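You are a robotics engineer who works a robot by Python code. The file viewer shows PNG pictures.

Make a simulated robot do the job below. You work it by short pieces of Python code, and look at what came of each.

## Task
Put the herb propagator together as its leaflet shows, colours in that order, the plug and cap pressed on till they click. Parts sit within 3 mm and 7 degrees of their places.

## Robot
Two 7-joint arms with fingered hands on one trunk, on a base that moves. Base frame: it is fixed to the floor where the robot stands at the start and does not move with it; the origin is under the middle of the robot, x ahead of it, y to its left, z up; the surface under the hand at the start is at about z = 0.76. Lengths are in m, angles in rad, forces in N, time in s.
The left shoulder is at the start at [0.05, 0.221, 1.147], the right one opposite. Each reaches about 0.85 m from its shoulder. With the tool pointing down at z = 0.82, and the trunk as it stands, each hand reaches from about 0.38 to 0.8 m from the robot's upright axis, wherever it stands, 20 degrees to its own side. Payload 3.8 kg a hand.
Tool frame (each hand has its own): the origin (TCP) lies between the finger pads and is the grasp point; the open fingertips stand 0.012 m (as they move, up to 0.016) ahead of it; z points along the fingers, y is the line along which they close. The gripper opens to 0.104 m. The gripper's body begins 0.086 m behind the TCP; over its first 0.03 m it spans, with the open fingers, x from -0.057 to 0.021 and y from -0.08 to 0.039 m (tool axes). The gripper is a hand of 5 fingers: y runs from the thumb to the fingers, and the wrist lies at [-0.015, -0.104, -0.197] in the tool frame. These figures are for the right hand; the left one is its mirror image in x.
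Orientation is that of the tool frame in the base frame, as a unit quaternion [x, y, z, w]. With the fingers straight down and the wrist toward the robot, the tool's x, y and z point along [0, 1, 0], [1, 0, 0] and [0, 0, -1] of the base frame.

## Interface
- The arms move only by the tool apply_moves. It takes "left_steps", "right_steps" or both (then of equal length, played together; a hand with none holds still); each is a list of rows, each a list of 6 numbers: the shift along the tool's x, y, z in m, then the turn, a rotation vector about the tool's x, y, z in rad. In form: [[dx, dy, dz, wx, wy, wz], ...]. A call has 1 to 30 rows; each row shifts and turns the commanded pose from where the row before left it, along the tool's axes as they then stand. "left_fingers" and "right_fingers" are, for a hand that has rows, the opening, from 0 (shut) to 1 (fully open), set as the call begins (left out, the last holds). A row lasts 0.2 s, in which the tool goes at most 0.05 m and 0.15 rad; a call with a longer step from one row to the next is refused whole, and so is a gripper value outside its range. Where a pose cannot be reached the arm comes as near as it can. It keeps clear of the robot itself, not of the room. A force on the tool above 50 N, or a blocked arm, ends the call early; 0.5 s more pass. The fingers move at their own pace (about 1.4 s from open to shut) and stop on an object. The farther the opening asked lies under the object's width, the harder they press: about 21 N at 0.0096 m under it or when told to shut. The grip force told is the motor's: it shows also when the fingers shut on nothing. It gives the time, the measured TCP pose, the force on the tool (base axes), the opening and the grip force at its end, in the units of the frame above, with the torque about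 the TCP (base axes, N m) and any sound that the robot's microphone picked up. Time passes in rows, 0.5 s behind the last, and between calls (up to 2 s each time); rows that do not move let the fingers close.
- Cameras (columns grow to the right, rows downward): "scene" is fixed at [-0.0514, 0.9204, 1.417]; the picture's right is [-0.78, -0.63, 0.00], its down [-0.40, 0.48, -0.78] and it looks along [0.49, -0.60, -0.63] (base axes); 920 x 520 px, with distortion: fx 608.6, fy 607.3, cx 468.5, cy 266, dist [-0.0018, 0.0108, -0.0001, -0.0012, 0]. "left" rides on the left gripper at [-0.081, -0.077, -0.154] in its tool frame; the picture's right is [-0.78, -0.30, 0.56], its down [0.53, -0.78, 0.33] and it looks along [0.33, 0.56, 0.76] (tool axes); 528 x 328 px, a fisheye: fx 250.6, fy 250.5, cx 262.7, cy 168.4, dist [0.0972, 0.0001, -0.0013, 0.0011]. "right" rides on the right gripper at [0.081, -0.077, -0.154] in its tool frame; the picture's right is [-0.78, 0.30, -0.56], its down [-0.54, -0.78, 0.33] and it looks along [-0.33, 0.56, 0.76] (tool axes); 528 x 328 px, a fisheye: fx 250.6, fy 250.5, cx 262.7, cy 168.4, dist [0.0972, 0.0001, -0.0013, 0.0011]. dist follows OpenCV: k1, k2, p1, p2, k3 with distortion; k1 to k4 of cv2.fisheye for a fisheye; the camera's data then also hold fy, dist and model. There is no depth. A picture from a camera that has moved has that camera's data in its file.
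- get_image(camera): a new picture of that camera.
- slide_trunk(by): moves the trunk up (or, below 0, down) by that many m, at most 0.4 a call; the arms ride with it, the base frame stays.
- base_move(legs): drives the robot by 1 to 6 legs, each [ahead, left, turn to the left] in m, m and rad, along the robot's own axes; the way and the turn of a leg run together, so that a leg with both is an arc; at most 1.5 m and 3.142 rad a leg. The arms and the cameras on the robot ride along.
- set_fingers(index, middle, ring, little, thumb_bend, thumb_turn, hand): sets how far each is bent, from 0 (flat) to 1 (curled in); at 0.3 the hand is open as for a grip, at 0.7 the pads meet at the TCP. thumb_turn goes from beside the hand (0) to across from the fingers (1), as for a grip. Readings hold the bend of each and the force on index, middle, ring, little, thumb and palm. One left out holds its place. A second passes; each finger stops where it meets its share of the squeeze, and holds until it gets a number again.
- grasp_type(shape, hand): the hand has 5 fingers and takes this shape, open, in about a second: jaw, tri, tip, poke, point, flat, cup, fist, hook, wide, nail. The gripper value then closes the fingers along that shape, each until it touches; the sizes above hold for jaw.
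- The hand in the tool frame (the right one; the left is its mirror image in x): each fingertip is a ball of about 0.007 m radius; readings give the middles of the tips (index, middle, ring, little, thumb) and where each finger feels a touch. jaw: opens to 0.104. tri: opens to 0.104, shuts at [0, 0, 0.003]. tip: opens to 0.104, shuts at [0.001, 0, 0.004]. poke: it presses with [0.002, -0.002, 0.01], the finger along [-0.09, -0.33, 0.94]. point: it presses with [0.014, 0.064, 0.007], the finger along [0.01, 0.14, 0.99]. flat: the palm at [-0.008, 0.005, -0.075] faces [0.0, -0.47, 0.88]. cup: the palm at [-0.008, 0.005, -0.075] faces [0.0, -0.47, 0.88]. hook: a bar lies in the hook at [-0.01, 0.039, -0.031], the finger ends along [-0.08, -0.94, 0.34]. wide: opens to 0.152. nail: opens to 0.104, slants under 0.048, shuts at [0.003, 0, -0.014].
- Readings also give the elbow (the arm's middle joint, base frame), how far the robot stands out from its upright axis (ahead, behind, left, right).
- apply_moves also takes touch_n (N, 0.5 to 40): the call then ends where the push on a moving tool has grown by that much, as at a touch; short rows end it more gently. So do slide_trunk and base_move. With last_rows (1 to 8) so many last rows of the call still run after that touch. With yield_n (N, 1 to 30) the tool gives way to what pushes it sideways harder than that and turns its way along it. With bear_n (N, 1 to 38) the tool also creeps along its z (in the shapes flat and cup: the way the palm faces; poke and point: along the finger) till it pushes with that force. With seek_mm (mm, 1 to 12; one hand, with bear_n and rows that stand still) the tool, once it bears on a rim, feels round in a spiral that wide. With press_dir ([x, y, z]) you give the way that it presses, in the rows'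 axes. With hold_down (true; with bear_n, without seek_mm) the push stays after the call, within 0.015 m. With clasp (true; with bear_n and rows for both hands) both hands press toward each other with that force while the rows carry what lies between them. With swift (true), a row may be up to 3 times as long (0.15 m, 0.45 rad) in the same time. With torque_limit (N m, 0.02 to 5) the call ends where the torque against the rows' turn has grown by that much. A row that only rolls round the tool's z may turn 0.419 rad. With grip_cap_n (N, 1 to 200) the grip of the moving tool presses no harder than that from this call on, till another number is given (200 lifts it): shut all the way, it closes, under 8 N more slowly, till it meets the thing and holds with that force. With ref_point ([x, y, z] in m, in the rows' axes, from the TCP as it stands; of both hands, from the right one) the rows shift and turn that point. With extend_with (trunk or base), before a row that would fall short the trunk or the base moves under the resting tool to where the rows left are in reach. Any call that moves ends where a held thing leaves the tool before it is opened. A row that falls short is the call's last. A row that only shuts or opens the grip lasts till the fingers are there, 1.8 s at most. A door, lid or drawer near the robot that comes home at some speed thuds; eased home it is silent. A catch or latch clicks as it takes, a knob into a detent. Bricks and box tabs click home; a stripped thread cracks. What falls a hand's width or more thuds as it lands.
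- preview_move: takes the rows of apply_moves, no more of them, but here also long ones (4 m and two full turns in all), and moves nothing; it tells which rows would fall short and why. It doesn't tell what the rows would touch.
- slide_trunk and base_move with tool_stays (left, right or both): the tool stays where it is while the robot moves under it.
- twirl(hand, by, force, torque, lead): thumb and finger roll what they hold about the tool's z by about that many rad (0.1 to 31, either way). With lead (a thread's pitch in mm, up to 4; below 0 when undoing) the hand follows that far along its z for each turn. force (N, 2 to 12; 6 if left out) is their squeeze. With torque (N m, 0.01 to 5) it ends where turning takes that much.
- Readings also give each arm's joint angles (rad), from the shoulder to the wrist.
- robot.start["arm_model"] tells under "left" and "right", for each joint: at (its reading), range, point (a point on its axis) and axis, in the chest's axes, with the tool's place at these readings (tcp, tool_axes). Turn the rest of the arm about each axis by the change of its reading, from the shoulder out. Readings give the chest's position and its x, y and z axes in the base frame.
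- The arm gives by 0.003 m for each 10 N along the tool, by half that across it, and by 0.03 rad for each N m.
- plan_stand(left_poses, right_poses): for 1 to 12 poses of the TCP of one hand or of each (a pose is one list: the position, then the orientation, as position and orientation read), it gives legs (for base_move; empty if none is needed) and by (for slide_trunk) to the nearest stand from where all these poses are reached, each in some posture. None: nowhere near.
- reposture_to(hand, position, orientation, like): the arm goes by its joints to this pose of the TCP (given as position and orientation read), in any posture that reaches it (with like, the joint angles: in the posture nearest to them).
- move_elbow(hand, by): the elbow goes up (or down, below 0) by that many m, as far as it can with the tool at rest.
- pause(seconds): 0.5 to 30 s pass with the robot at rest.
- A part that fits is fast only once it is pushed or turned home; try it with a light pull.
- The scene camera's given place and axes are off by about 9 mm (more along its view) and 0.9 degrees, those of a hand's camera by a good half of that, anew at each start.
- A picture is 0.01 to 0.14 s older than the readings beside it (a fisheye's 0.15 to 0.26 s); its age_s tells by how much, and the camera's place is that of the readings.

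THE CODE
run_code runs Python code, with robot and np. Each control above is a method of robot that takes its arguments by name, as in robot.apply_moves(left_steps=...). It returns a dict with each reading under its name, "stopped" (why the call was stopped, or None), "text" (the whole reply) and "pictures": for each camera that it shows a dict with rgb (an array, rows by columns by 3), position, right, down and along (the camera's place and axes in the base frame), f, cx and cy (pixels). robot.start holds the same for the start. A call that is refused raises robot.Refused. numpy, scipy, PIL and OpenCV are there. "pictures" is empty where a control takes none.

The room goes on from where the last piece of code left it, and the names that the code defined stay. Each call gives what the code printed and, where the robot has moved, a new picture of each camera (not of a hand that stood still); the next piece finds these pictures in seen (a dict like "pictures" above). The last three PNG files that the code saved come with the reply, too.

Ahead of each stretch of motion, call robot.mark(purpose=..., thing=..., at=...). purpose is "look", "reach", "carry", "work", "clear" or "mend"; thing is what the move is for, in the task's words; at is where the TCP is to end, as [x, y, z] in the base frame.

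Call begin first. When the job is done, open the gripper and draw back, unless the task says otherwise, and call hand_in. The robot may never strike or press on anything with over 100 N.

Request:
begin()

```text
The code runs in /workdir/runs/start0.
t: 0.0
left_position: [0.3213, 0.4195, 1.104]
left_orientation: [0.707, 0.707, 0.0, -0.001]
left_contact_force: [0.2, -0.2, 0.2]
left_moment: [0.03, 0.01, 0.04]
left_opening: 0.1038
left_grip_force: 0.1
left_shape: jaw
left_bend: [0.3, 0.3, 0.3, 0.3, 0.3, 0.97]
left_finger forces: [0.0, 0.0, 0.0, 0.1, 0.0, 0.0]
left_fingertips: [[-0.0057, 0.0577, 0.002], [0.012, 0.0583, 0.0041], [0.0277, 0.0593, -0.0001], [0.0428, 0.0565, -0.0189], [-0.0005, -0.0594, 0.0019]]
left_joint angles: [0.099, 1.026, 1.002, 2.293, 1.395, -2.011, 0.267]
left_elbow: [0.0581, 0.4861, 1.0163]
right_position: [0.4303, 0.0325, 1.0647]
right_orientation: [0.707, 0.707, 0.001, 0.0]
right_contact_force: [0.7, -0.3, 0.5]
right_moment: [0.0, 0.01, 0.01]
right_opening: 0.1037
right_grip_force: 0.2
right_shape: jaw
right_bend: [0.3, 0.3, 0.3, 0.3, 0.3, 0.97]
right_finger forces: [0.0, 0.0, 0.0, 0.0, 0.0, 0.0]
right_fingertips: [[0.0062, 0.058, 0.0027], [-0.0109, 0.0597, 0.0036], [-0.0277, 0.059, 0.0004], [-0.0432, 0.0569, -0.0192], [-0.0006, -0.0589, 0.002]]
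right_joint angles: [1.758, 0.36, -1.258, 2.016, -2.059, 1.861, -1.648]
right_elbow: [0.3318, -0.2985, 1.168]
trunk travel left (down, up): [-0.225, 0.231]
robot x, y, heading: [0.0016, 0.0033, -0.004]
stands out: [0.506, 0.338, 0.552, 0.359]
chest position: [0.0113, 0.0003, 1.1527]
chest axes: [[0.99, 0.0, -0.141], [0.0, 1.0, -0.0001], [0.141, 0.0001, 0.99]]
at 0 s; pictures: scene, right, left
```

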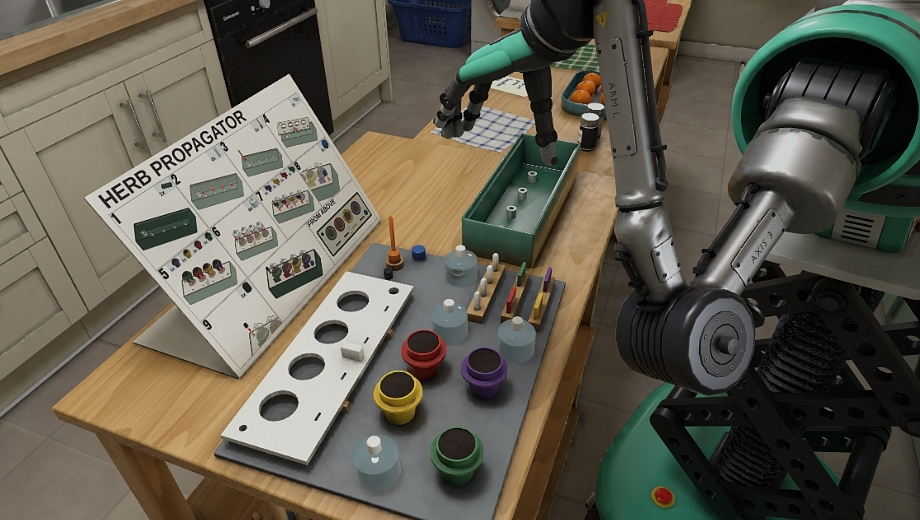

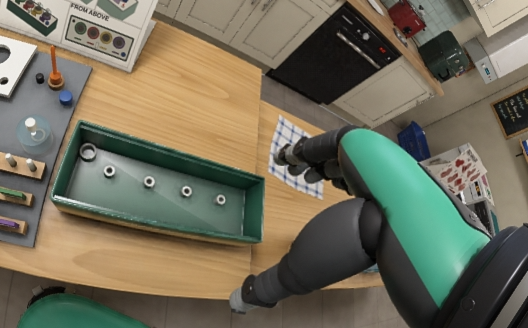

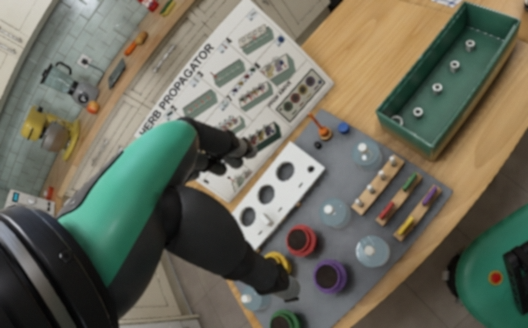

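```python
import numpy as np, cv2
from PIL import Image
print(robot.start.keys())
P=robot.start['pictures']
for k,v in P.items():
    print(k,{a:(b if a!='rgb' else b.shape) for a,b in v.items()})
print(robot.start['arm_model'])
def crop(rgb,x0,y0,x1,y1,s,name):
    im=cv2.resize(rgb[y0:y1,x0:x1],None,fx=s,fy=s,interpolation=cv2.INTER_CUBIC)
    Image.fromarray(im).save(name)
sc=P['scene']['rgb']
crop(sc,80,60,400,380,4,'a.png')
crop(sc,200,200,590,520,3,'b.png')
```

```text
dict_keys(['stopped', 'text', 't', 'left_position', 'left_orientation', 'left_contact_force', 'left_moment', 'left_opening', 'left_grip_force', 'left_shape', 'left_bend', 'left_finger forces', 'left_fingertips', 'left_joint angles', 'left_elbow', 'right_position', 'right_orientation', 'right_contact_force', 'right_moment', 'right_opening', 'right_grip_force', 'right_shape', 'right_bend', 'right_finger forces', 'right_fingertips', 'right_joint angles', 'right_elbow', 'trunk travel left (down, up)', 'robot x, y, heading', 'stands out', 'chest position', 'chest axes', 'pictures', 'arm_model'])
scene {'position': array([-0.0514,  0.9204,  1.417 ]), 'right': array([-0.775, -0.632,  0.   ]), 'down': array([-0.3951,  0.4844, -0.7805]), 'along': array([ 0.4933, -0.6049, -0.6251]), 'f': 608.6, 'cx': 468.5, 'cy': 266.0, 'fy': 607.3, 'dist': array([-0.0018,  0.0108, -0.0001, -0.0012,  0.    ]), 'model': 'radial', 'age_s': 0.056, 'rgb': (520, 920, 3)}
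right {'position': array([0.3527, 0.1126, 1.2211]), 'right': array([ 0.2964, -0.776 ,  0.5568]), 'down': array([-0.7766, -0.5352, -0.3324]), 'along': array([ 0.5559, -0.3338, -0.7612]), 'f': 250.6, 'cx': 262.7, 'cy': 168.4, 'fy': 250.5, 'dist': array([ 0.0972,  0.0001, -0.0013,  0.0011]), 'model': 'fisheye', 'age_s': 0.227, 'rgb': (328, 528, 3)}
left {'position': array([0.244 , 0.337 , 1.2591]), 'right': array([-0.2964, -0.7758, -0.5571]), 'down': array([-0.7761,  0.5356, -0.3328]), 'along': array([ 0.5566,  0.3337, -0.7608]), 'f': 250.6, 'cx': 262.7, 'cy': 168.4, 'fy': 250.5, 'dist': array([ 0.0972,  0.0001, -0.0013,  0.0011]), 'model': 'fisheye', 'age_s': 0.223, 'rgb': (328, 528, 3)}
{'left': {'at': [0.09948, 1.0266, 1.00095, 2.29301, 1.39522, -2.0101, 0.26669], 'range': [[-1.15192, 2.96706], [-0.40143, 2.56563], [-2.56563, 2.56563], [0.03491, 2.51327], [-2.86234, 2.86234], [-2.00713, 2.00713], [-3.00197, 3.00197]], 'point': [[0.0397, 0.1519, 0.0002], [0.0397, 0.221, 0.0003], [0.0442, 0.2959, -0.0449], [0.0685, 0.4837, -0.1273], [0.1118, 0.4862, -0.0273], [0.1821, 0.433, 0.1776], [0.221, 0.433, 0.1388]], 'axis': [[0.0, -1.0, -0.0001], [0.995, 0.0, 0.0996], [-0.0515, -0.8556, 0.515], [0.8838, -0.2792, -0.3755], [-0.3149, 0.2385, -0.9187], [-0.1863, -0.9646, -0.1866], [-0.7084, 0.0003, 0.7058]], 'slides': [False, False, False, False, False, False, False], 'tcp': [0.3133, 0.4179, -0.003], 'tool_axes': [[0.0003, 1.0, -0.0001], [0.99, -0.0003, 0.141], [0.141, -0.0002, -0.99]]}, 'right': {'at': [1.75755, 0.36006, -1.25873, 2.01638, -2.05862, 1.86035, -1.64759], 'range': [[-1.15192, 2.96706], [-0.40143, 2.56563], [-2.56563, 2.56563], [0.03491, 2.51327], [-2.86234, 2.86234], [-2.00713, 2.00713], [-3.00197, 3.00197]], 'point': [[0.0397, -0.1522, 0.0002], [0.0397, -0.2212, 0.0002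], [0.1203, -0.2521, 0.0154], [0.3163, -0.2978, 0.0618], [0.3286, -0.1956, 0.0977], [0.295, 0.0176, 0.1542], [0.3339, 0.0176, 0.1154]], 'axis': [[0.0, -1.0, -0.0001], [0.1859, 0.0001, -0.9826], [0.9196, -0.3524, 0.1739], [-0.2832, -0.2874, 0.915], [-0.1505, 0.9555, 0.2536], [-0.7039, 0.0766, -0.7061], [0.7082, 0.0001, -0.706]], 'slides': [False, False, False, False, False, False, False], 'tcp': [0.4262, 0.0326, -0.0264], 'tool_axes': [[-0.0002, 1.0, -0.0001], [0.99, 0.0002, 0.1407], [0.1407, -0.0001, -0.99]]}}
at 0 s; pictures: a.png, b.png
```

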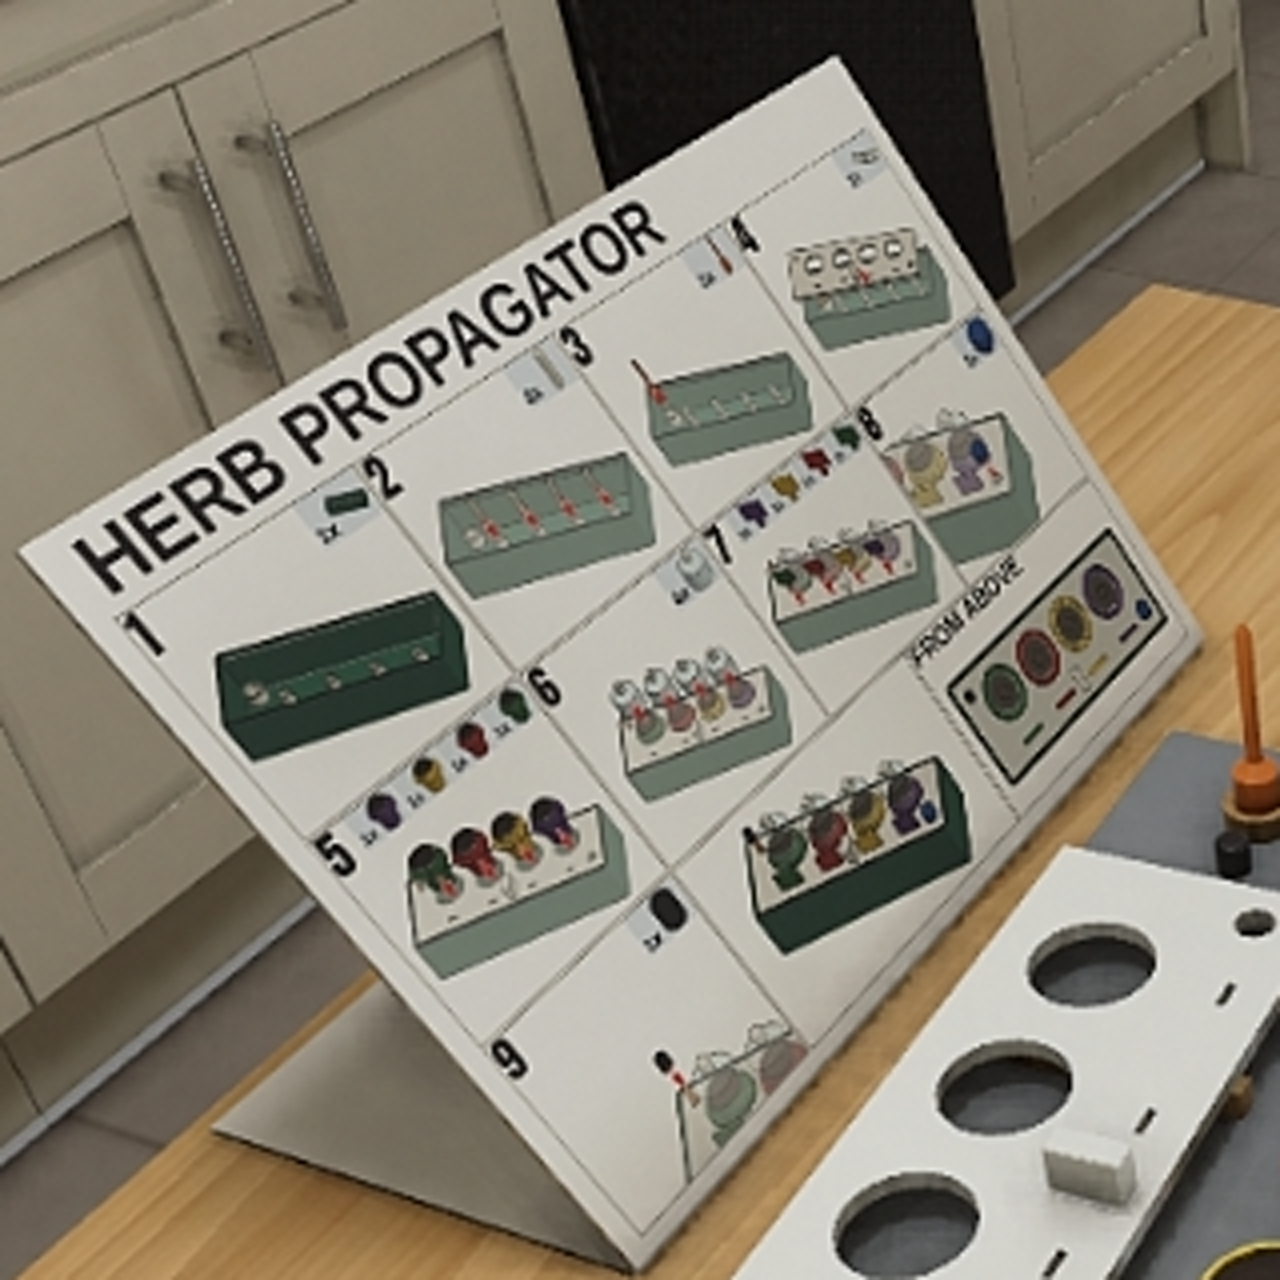

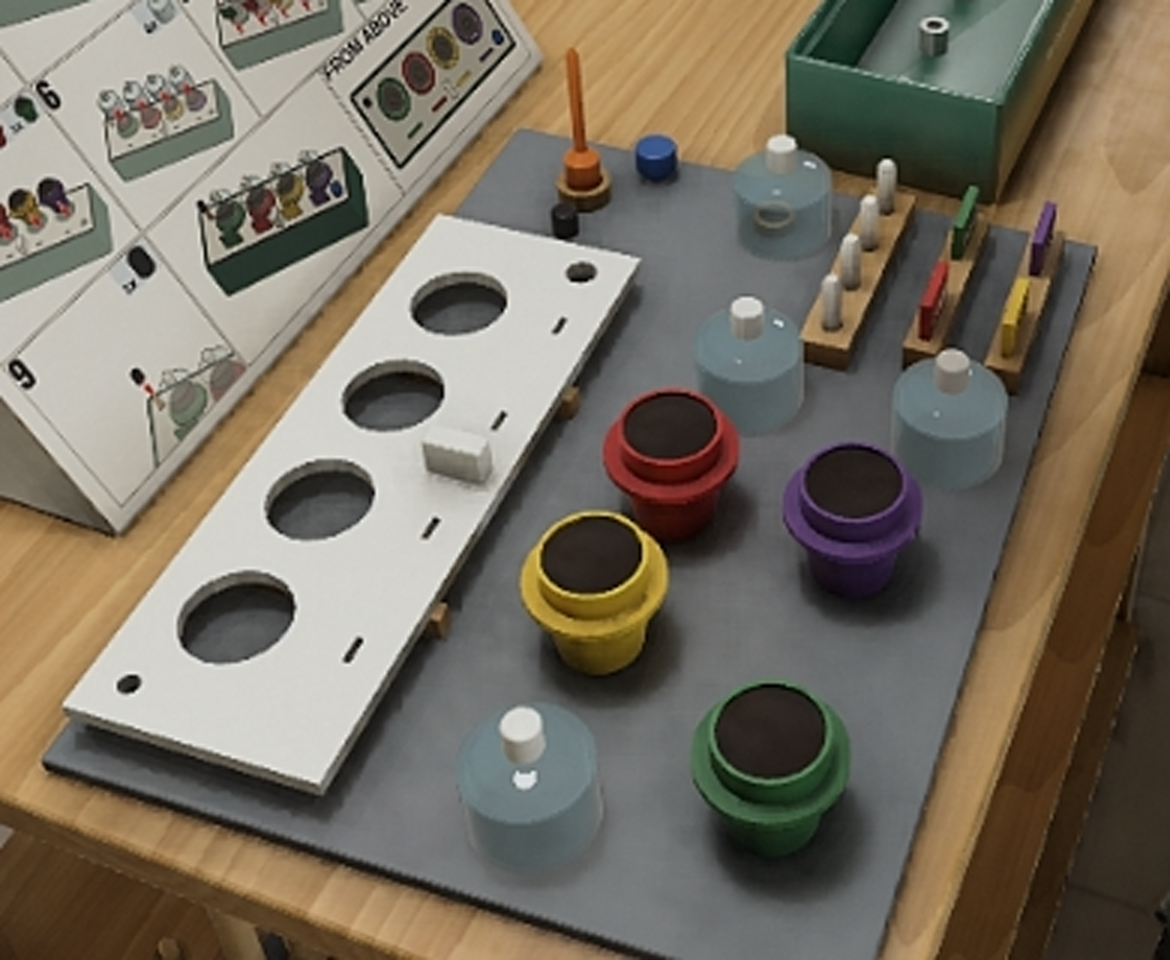

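```python
def grab(cam,n=6):
    ims=[];
    for i in range(n):
        r=robot.get_image(camera=cam)
        p=r['pictures'][cam]
        ims.append(p['rgb'].astype(np.float32))
    p=dict(p); p['rgb']=np.clip(np.mean(ims,0),0,255).astype(np.uint8); p['sd']=np.std(ims,0).mean()
    return p
S0=grab('scene',8); R0=grab('right',8); L0=grab('left',8)
print(S0['sd'],R0['sd'],L0['sd'])
src=np.float32([[84.5,197.5],[289,73.5],[381,221],[239.5,378.5]])
W,H=1600,1150
M=cv2.getPerspectiveTransform(src,np.float32([[0,0],[W,0],[W,H],[0,H]]))
im=cv2.warpPerspective(S0['rgb'],M,(W,H),flags=cv2.INTER_CUBIC)
Image.fromarray(im).save('a.png')
crop(R0['rgb'],0,0,300,260,4,'b.png')
crop(L0['rgb'],200,0,528,328,3.5,'c.png')
```

```text
0.68906343 2.9990463 5.6288285
at 0 s; pictures: a.png, b.png, c.png
```

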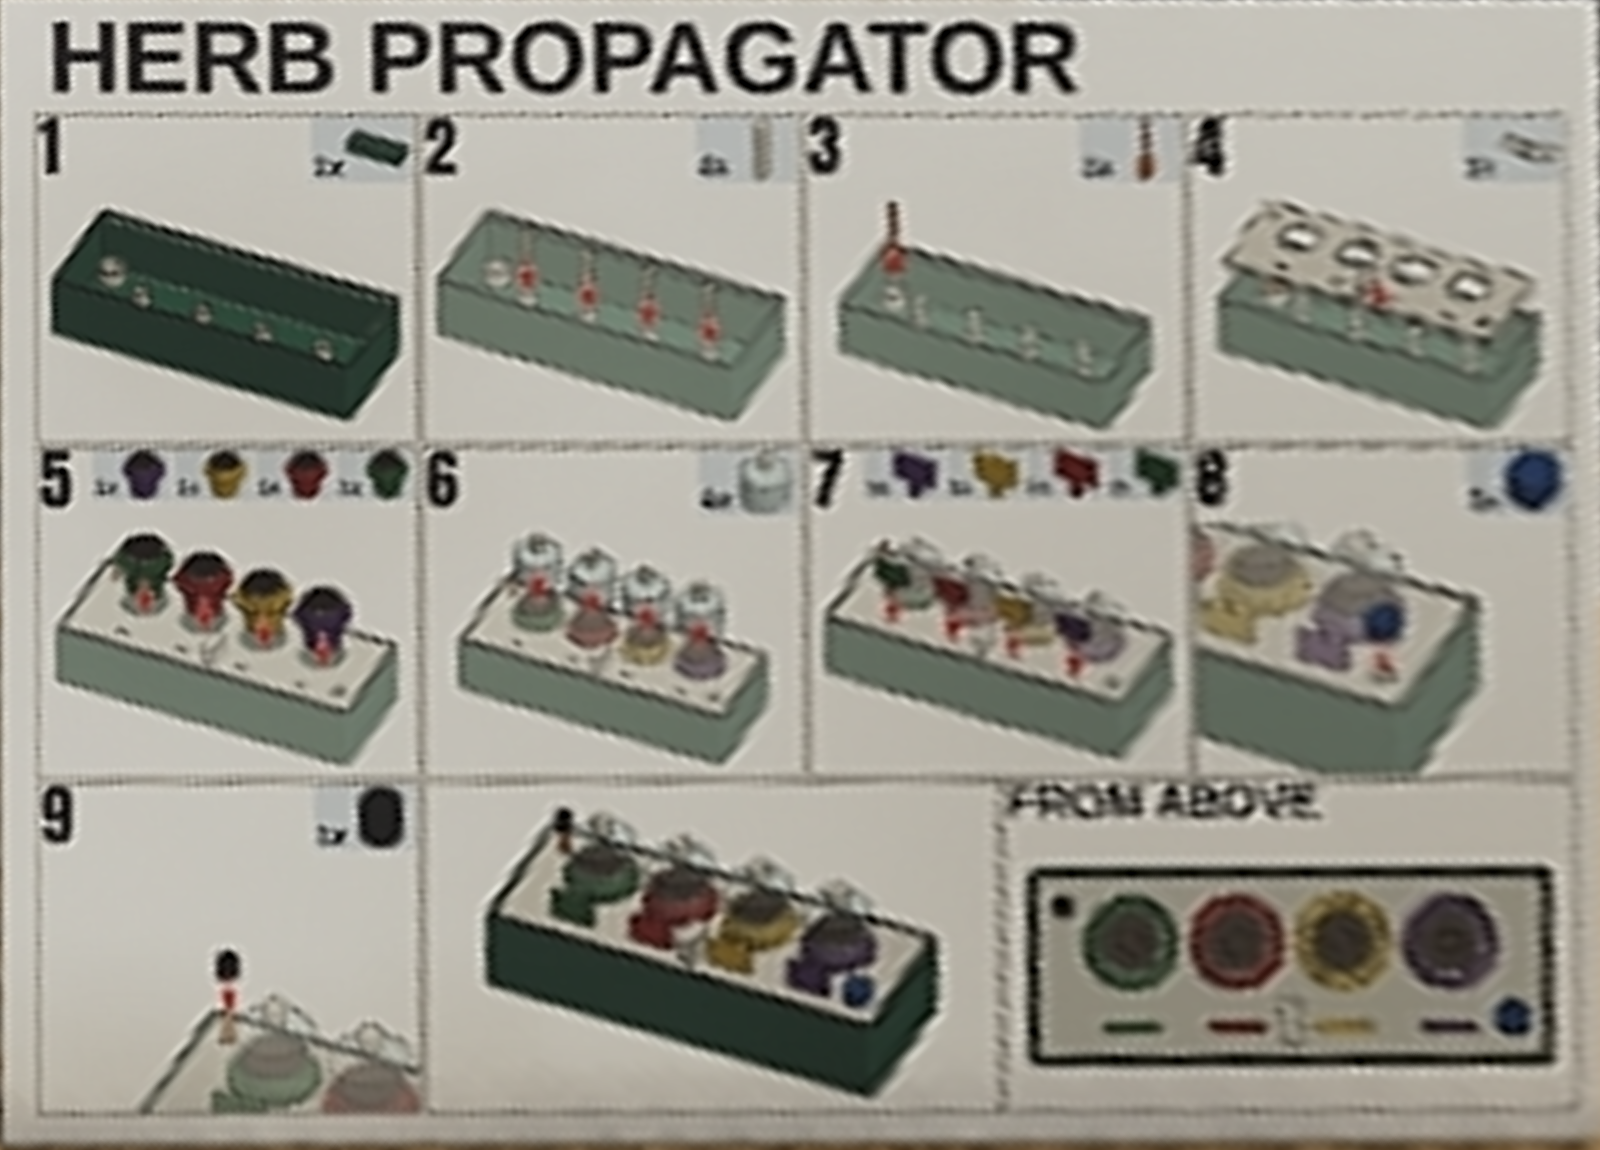

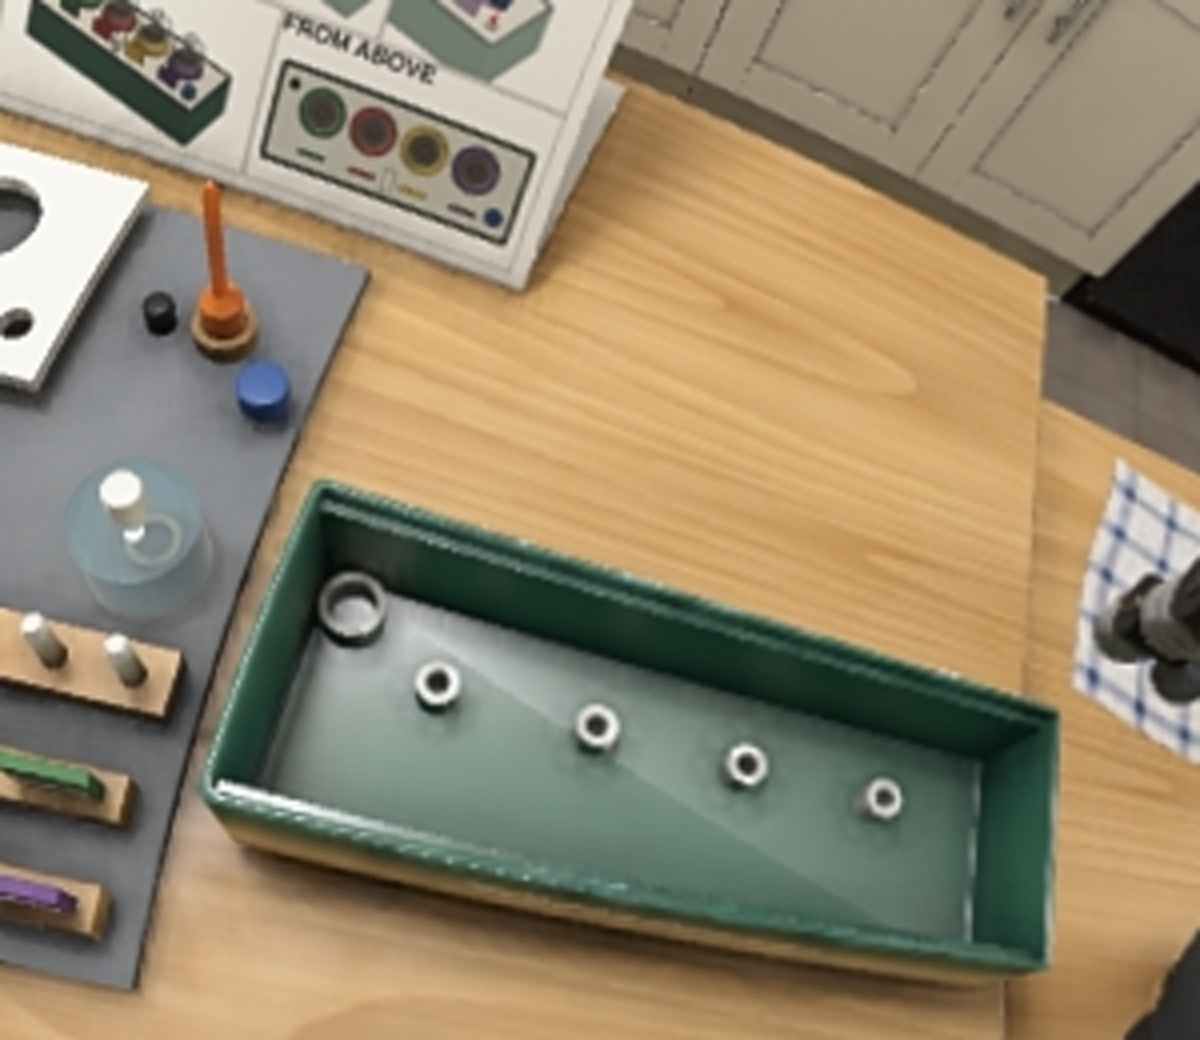

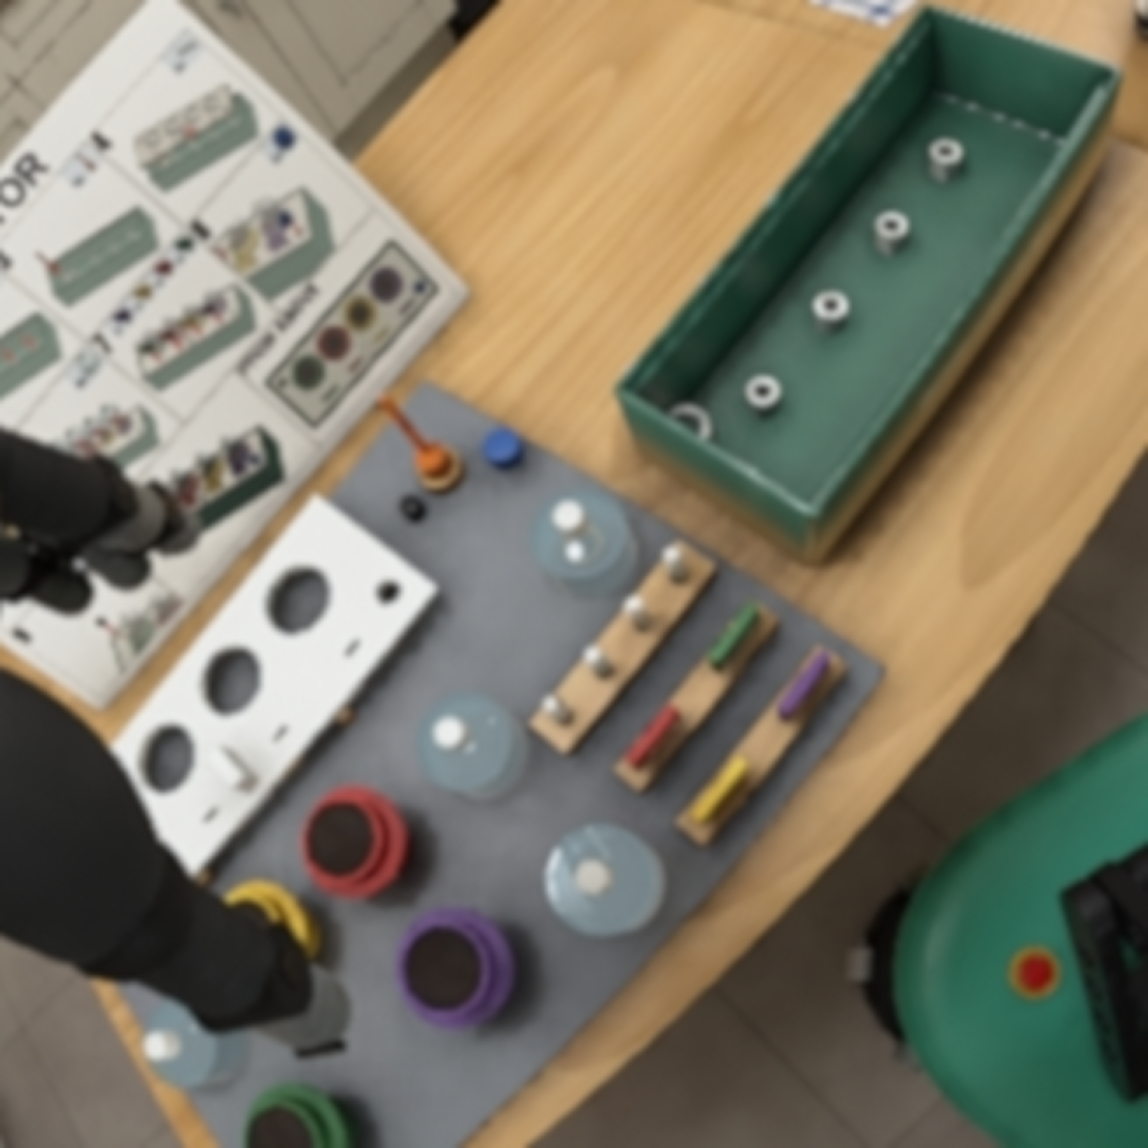

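```python
from scipy.spatial.transform import Rotation as Rot
from scipy.optimize import least_squares
from PIL import ImageDraw
for p in (S0,R0,L0): print(p['position'],p['right'],p['down'],p['along'])
r=robot.get_image(camera='right'); print({k:v for k,v in r.items() if k not in('pictures',)})
def zoom(rgb,x0,y0,x1,y1,s,name=None,step=10,marks=None,gamma=1.0):
    H,W=rgb.shape[:2]
    # pixel centre (u,v) -> ((u-x0)*s,(v-y0)*s)
    M=np.float32([[s,0,-x0*s],[0,s,-y0*s]])
    im=cv2.warpAffine(rgb,M,(int((x1-x0)*s),int((y1-y0)*s)),flags=cv2.INTER_CUBIC)
    if gamma!=1: im=(255*(im/255.)**gamma).astype(np.uint8)
    im=Image.fromarray(im); d=ImageDraw.Draw(im)
    for u in range(int(np.ceil(x0/step))*step,int(x1),step):
        d.line([((u-x0)*s,0),((u-x0)*s,8)],fill=(255,0,255)); d.text(((u-x0)*s+2,8),str(u),fill=(255,0,255))
    for v in range(int(np.ceil(y0/step))*step,int(y1),step):
        d.line([(0,(v-y0)*s),(8,(v-y0)*s)],fill=(255,0,255)); d.text((10,(v-y0)*s-4),str(v),fill=(255,0,255))
    if marks:
        for m in marks:
            m=np.asarray(m,float)
            if m.ndim==1:
                X,Y=(m[0]-x0)*s,(m[1]-y0)*s
                d.line([(X-4,Y),(X+4,Y)],fill=(255,0,255)); d.line([(X,Y-4),(X,Y+4)],fill=(255,0,255))
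            else:
                d.line([((a-x0)*s,(b-y0)*s) for a,b in m],fill=(0,255,255),width=1)
    if name: im.save(name)
    return im
zoom(S0['rgb'],440,120,600,280,8,'a.png')
zoom(S0['rgb'],360,200,580,380,6,'b.png')
zoom(R0['rgb'],0,30,160,260,6,'c.png')
```

```text
[-0.0514  0.9204  1.417 ] [-0.775 -0.632  0.   ] [-0.3951  0.4844 -0.7805] [ 0.4933 -0.6049 -0.6251]
[0.3527 0.1126 1.2211] [ 0.2964 -0.776   0.5568] [-0.7766 -0.5352 -0.3324] [ 0.5559 -0.3338 -0.7612]
[0.244  0.337  1.2591] [-0.2964 -0.7758 -0.5571] [-0.7761  0.5356 -0.3328] [ 0.5566  0.3337 -0.7608]
{'stopped': None, 'text': 'taken', 'taken': ''}
at 0 s; pictures: a.png, b.png, c.png
```

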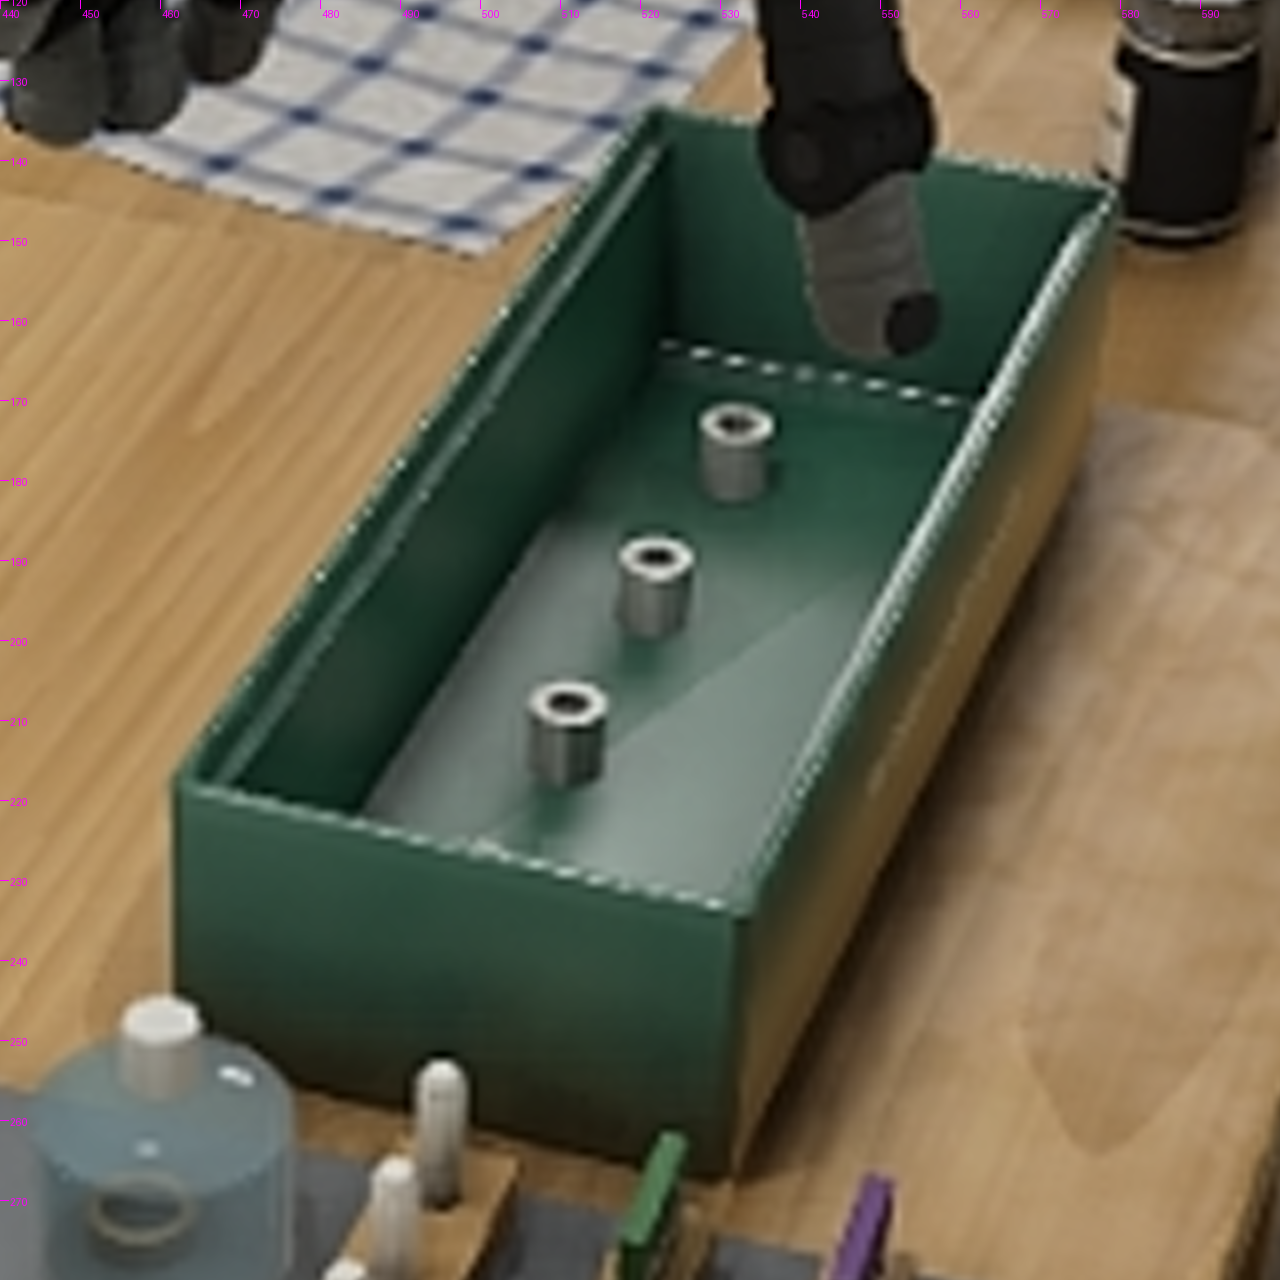

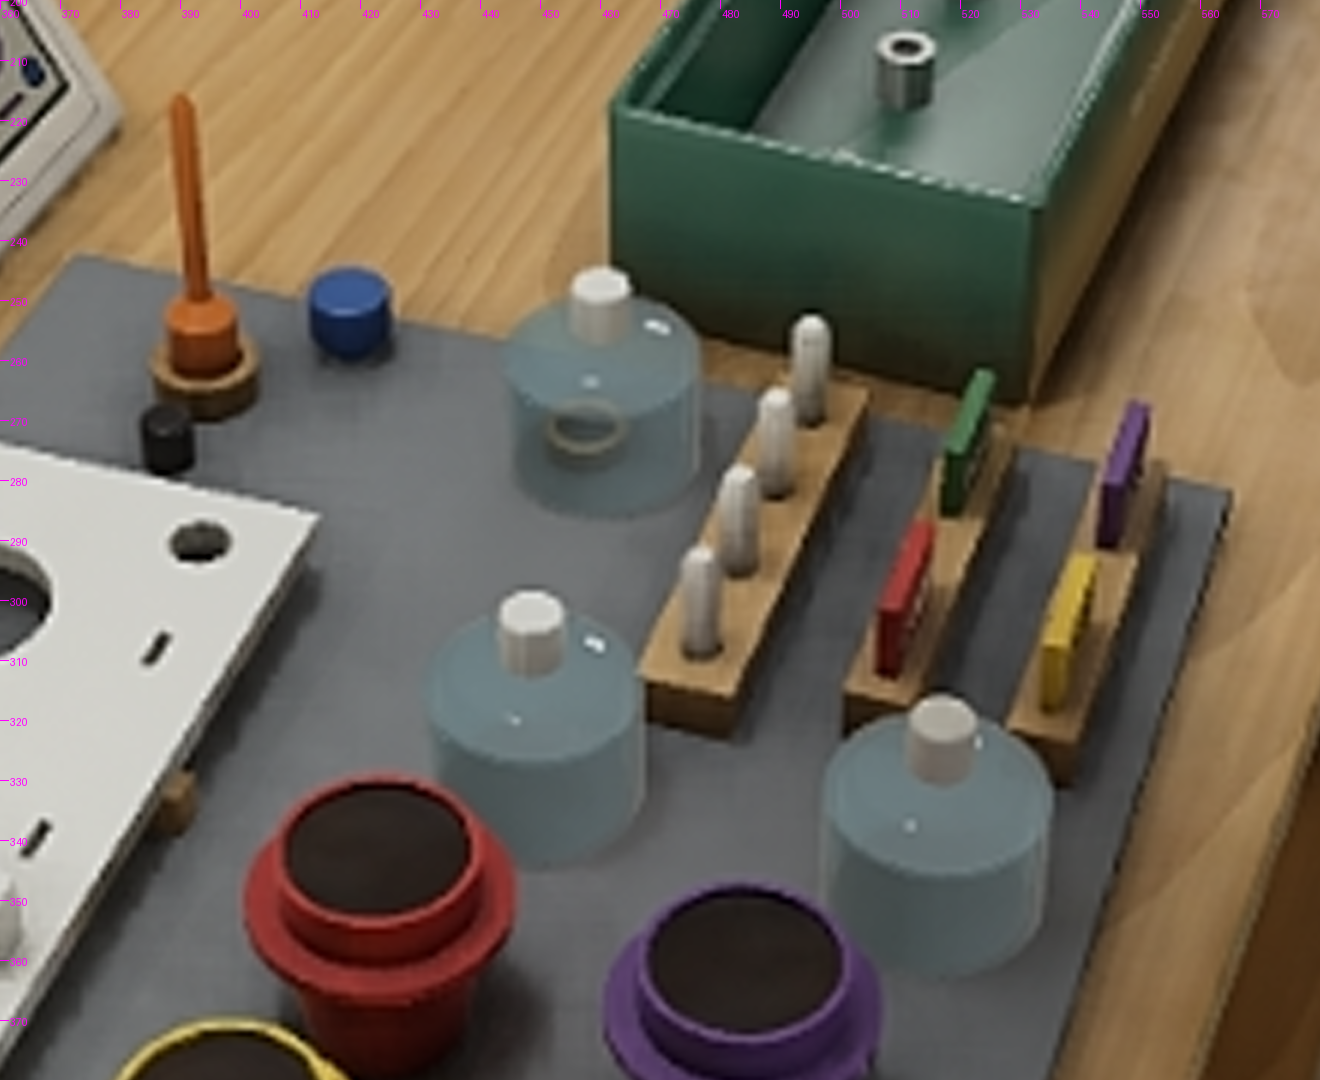

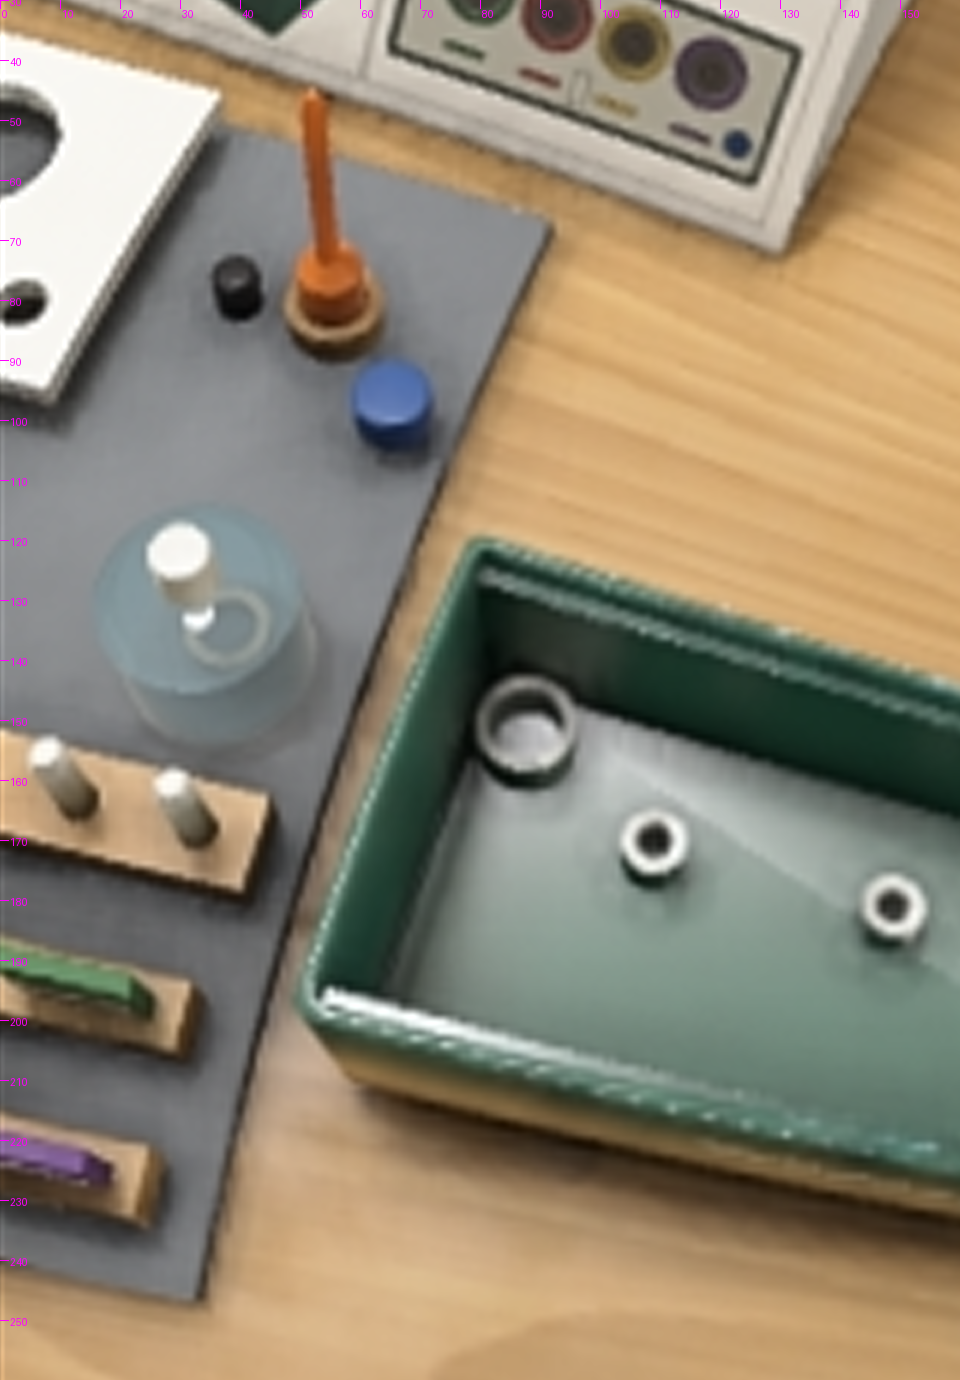

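```python
zoom(R0['rgb'],130,130,290,260,8,'a.png')
zoom(L0['rgb'],280,0,528,200,5.5,'b.png')
zoom(L0['rgb'],220,130,460,328,5.5,'c.png')
```

```text
at 0 s; pictures: a.png, b.png, c.png
```

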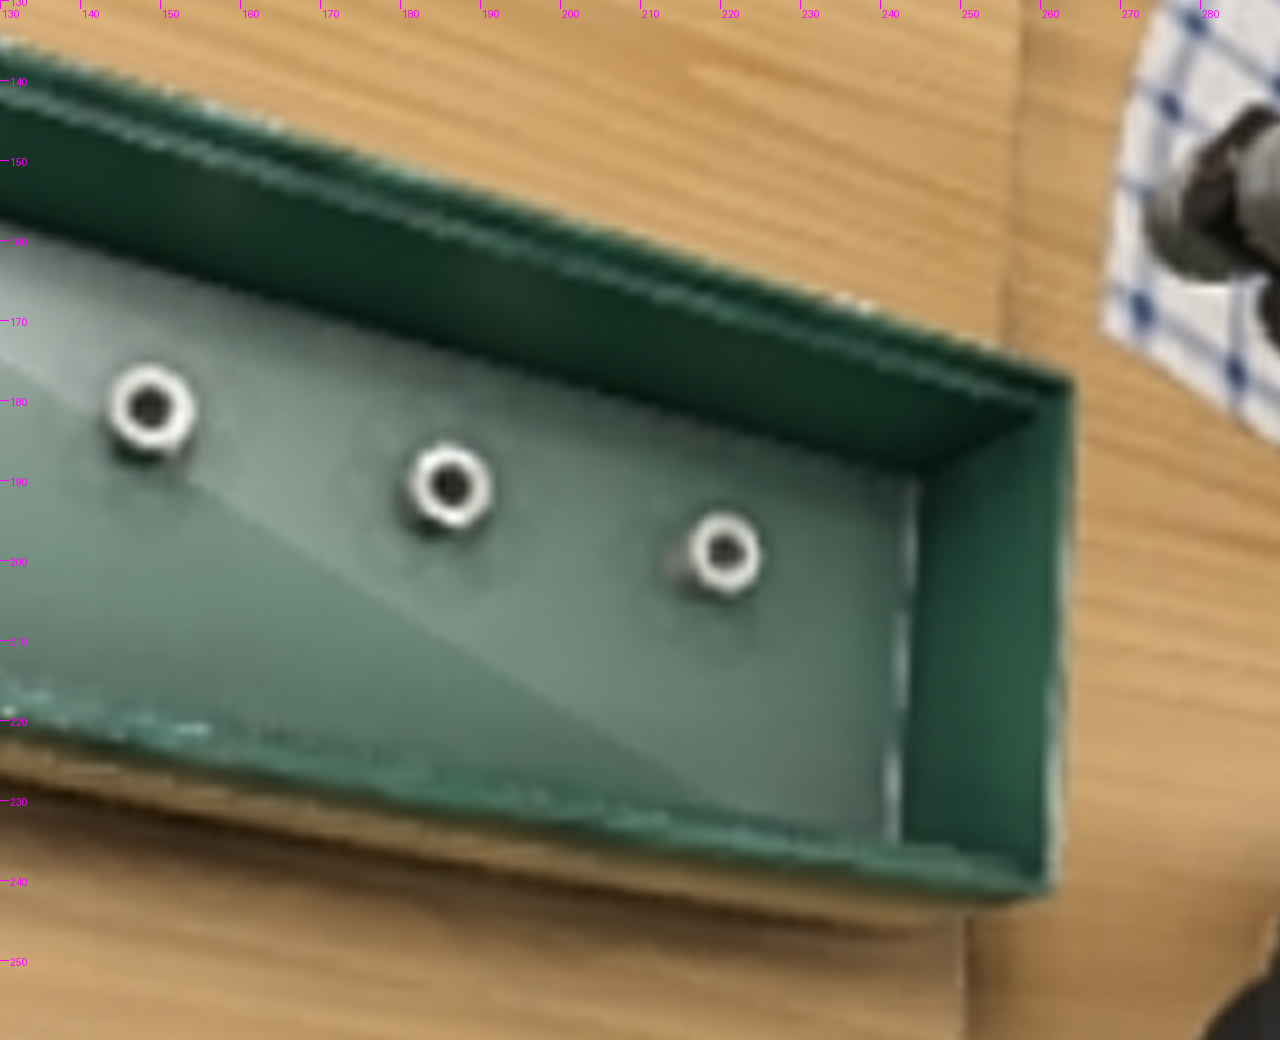

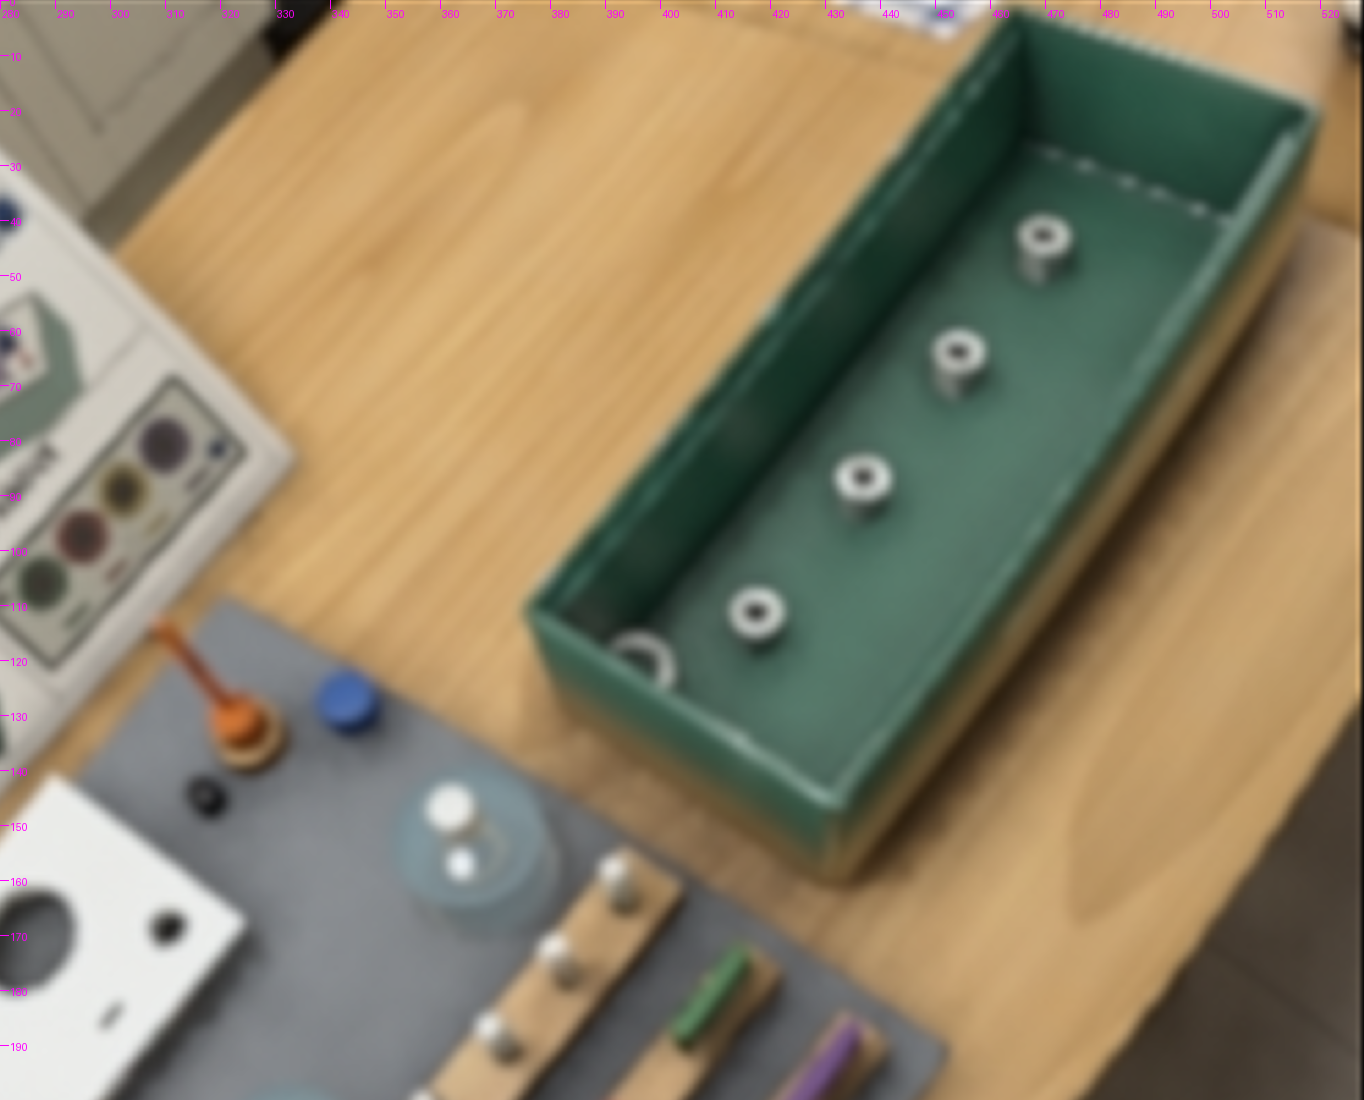

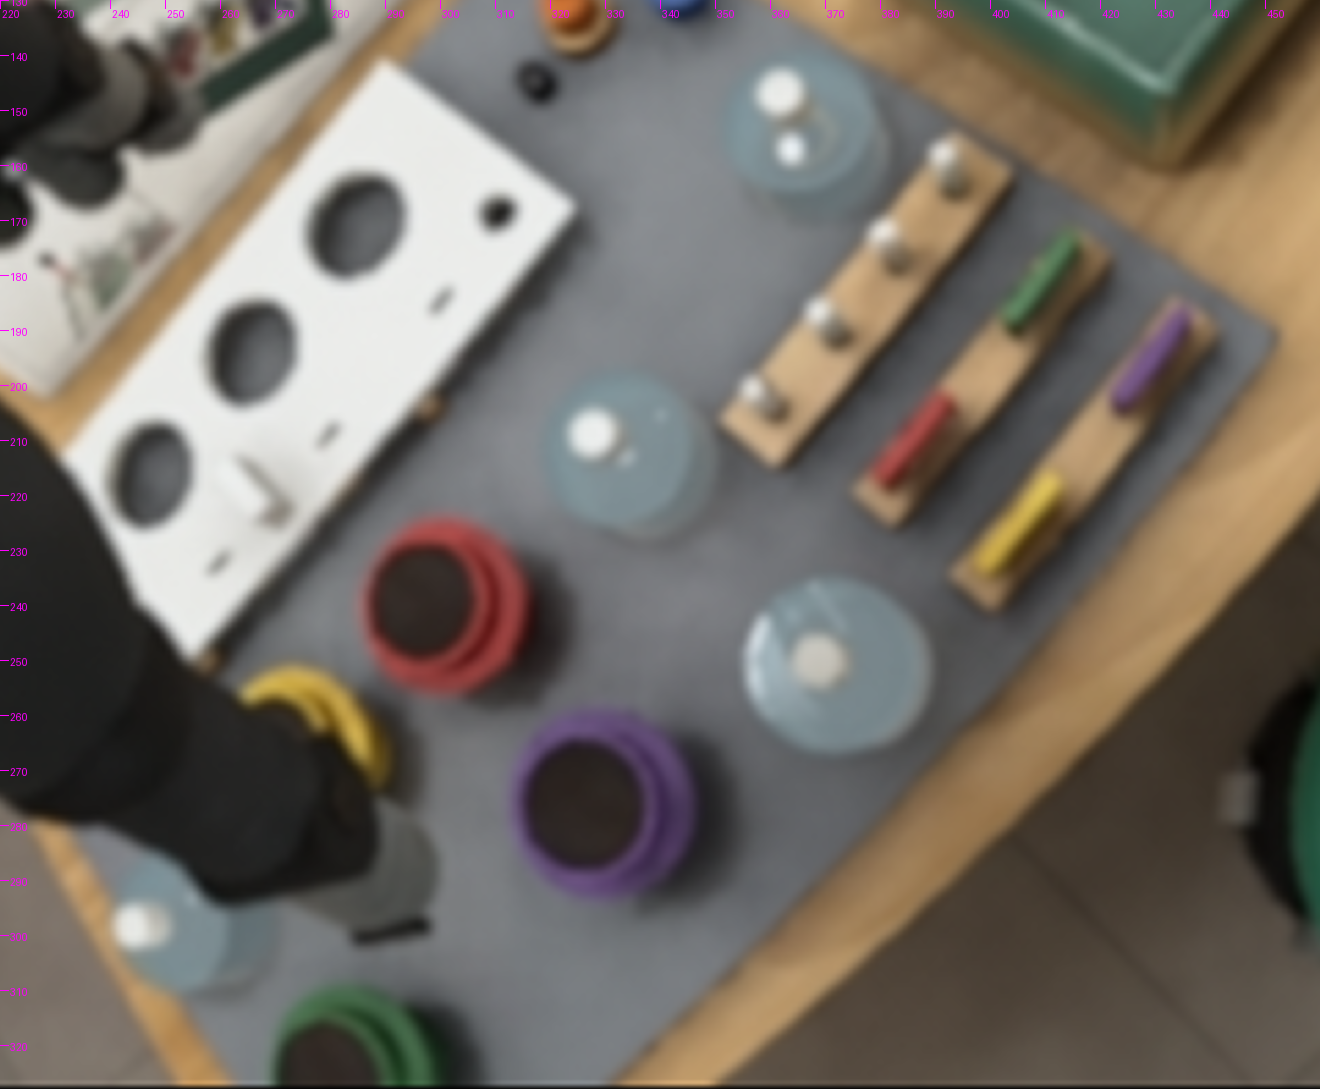

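```python
zoom(S0['rgb'],205,260,425,480,6,'a.png')
zoom(S0['rgb'],335,320,535,520,6,'b.png')
zoom(R0['rgb'],200,100,400,328,5,'c.png',gamma=0.7)
```

```text
at 0 s; pictures: a.png, b.png, c.png
```

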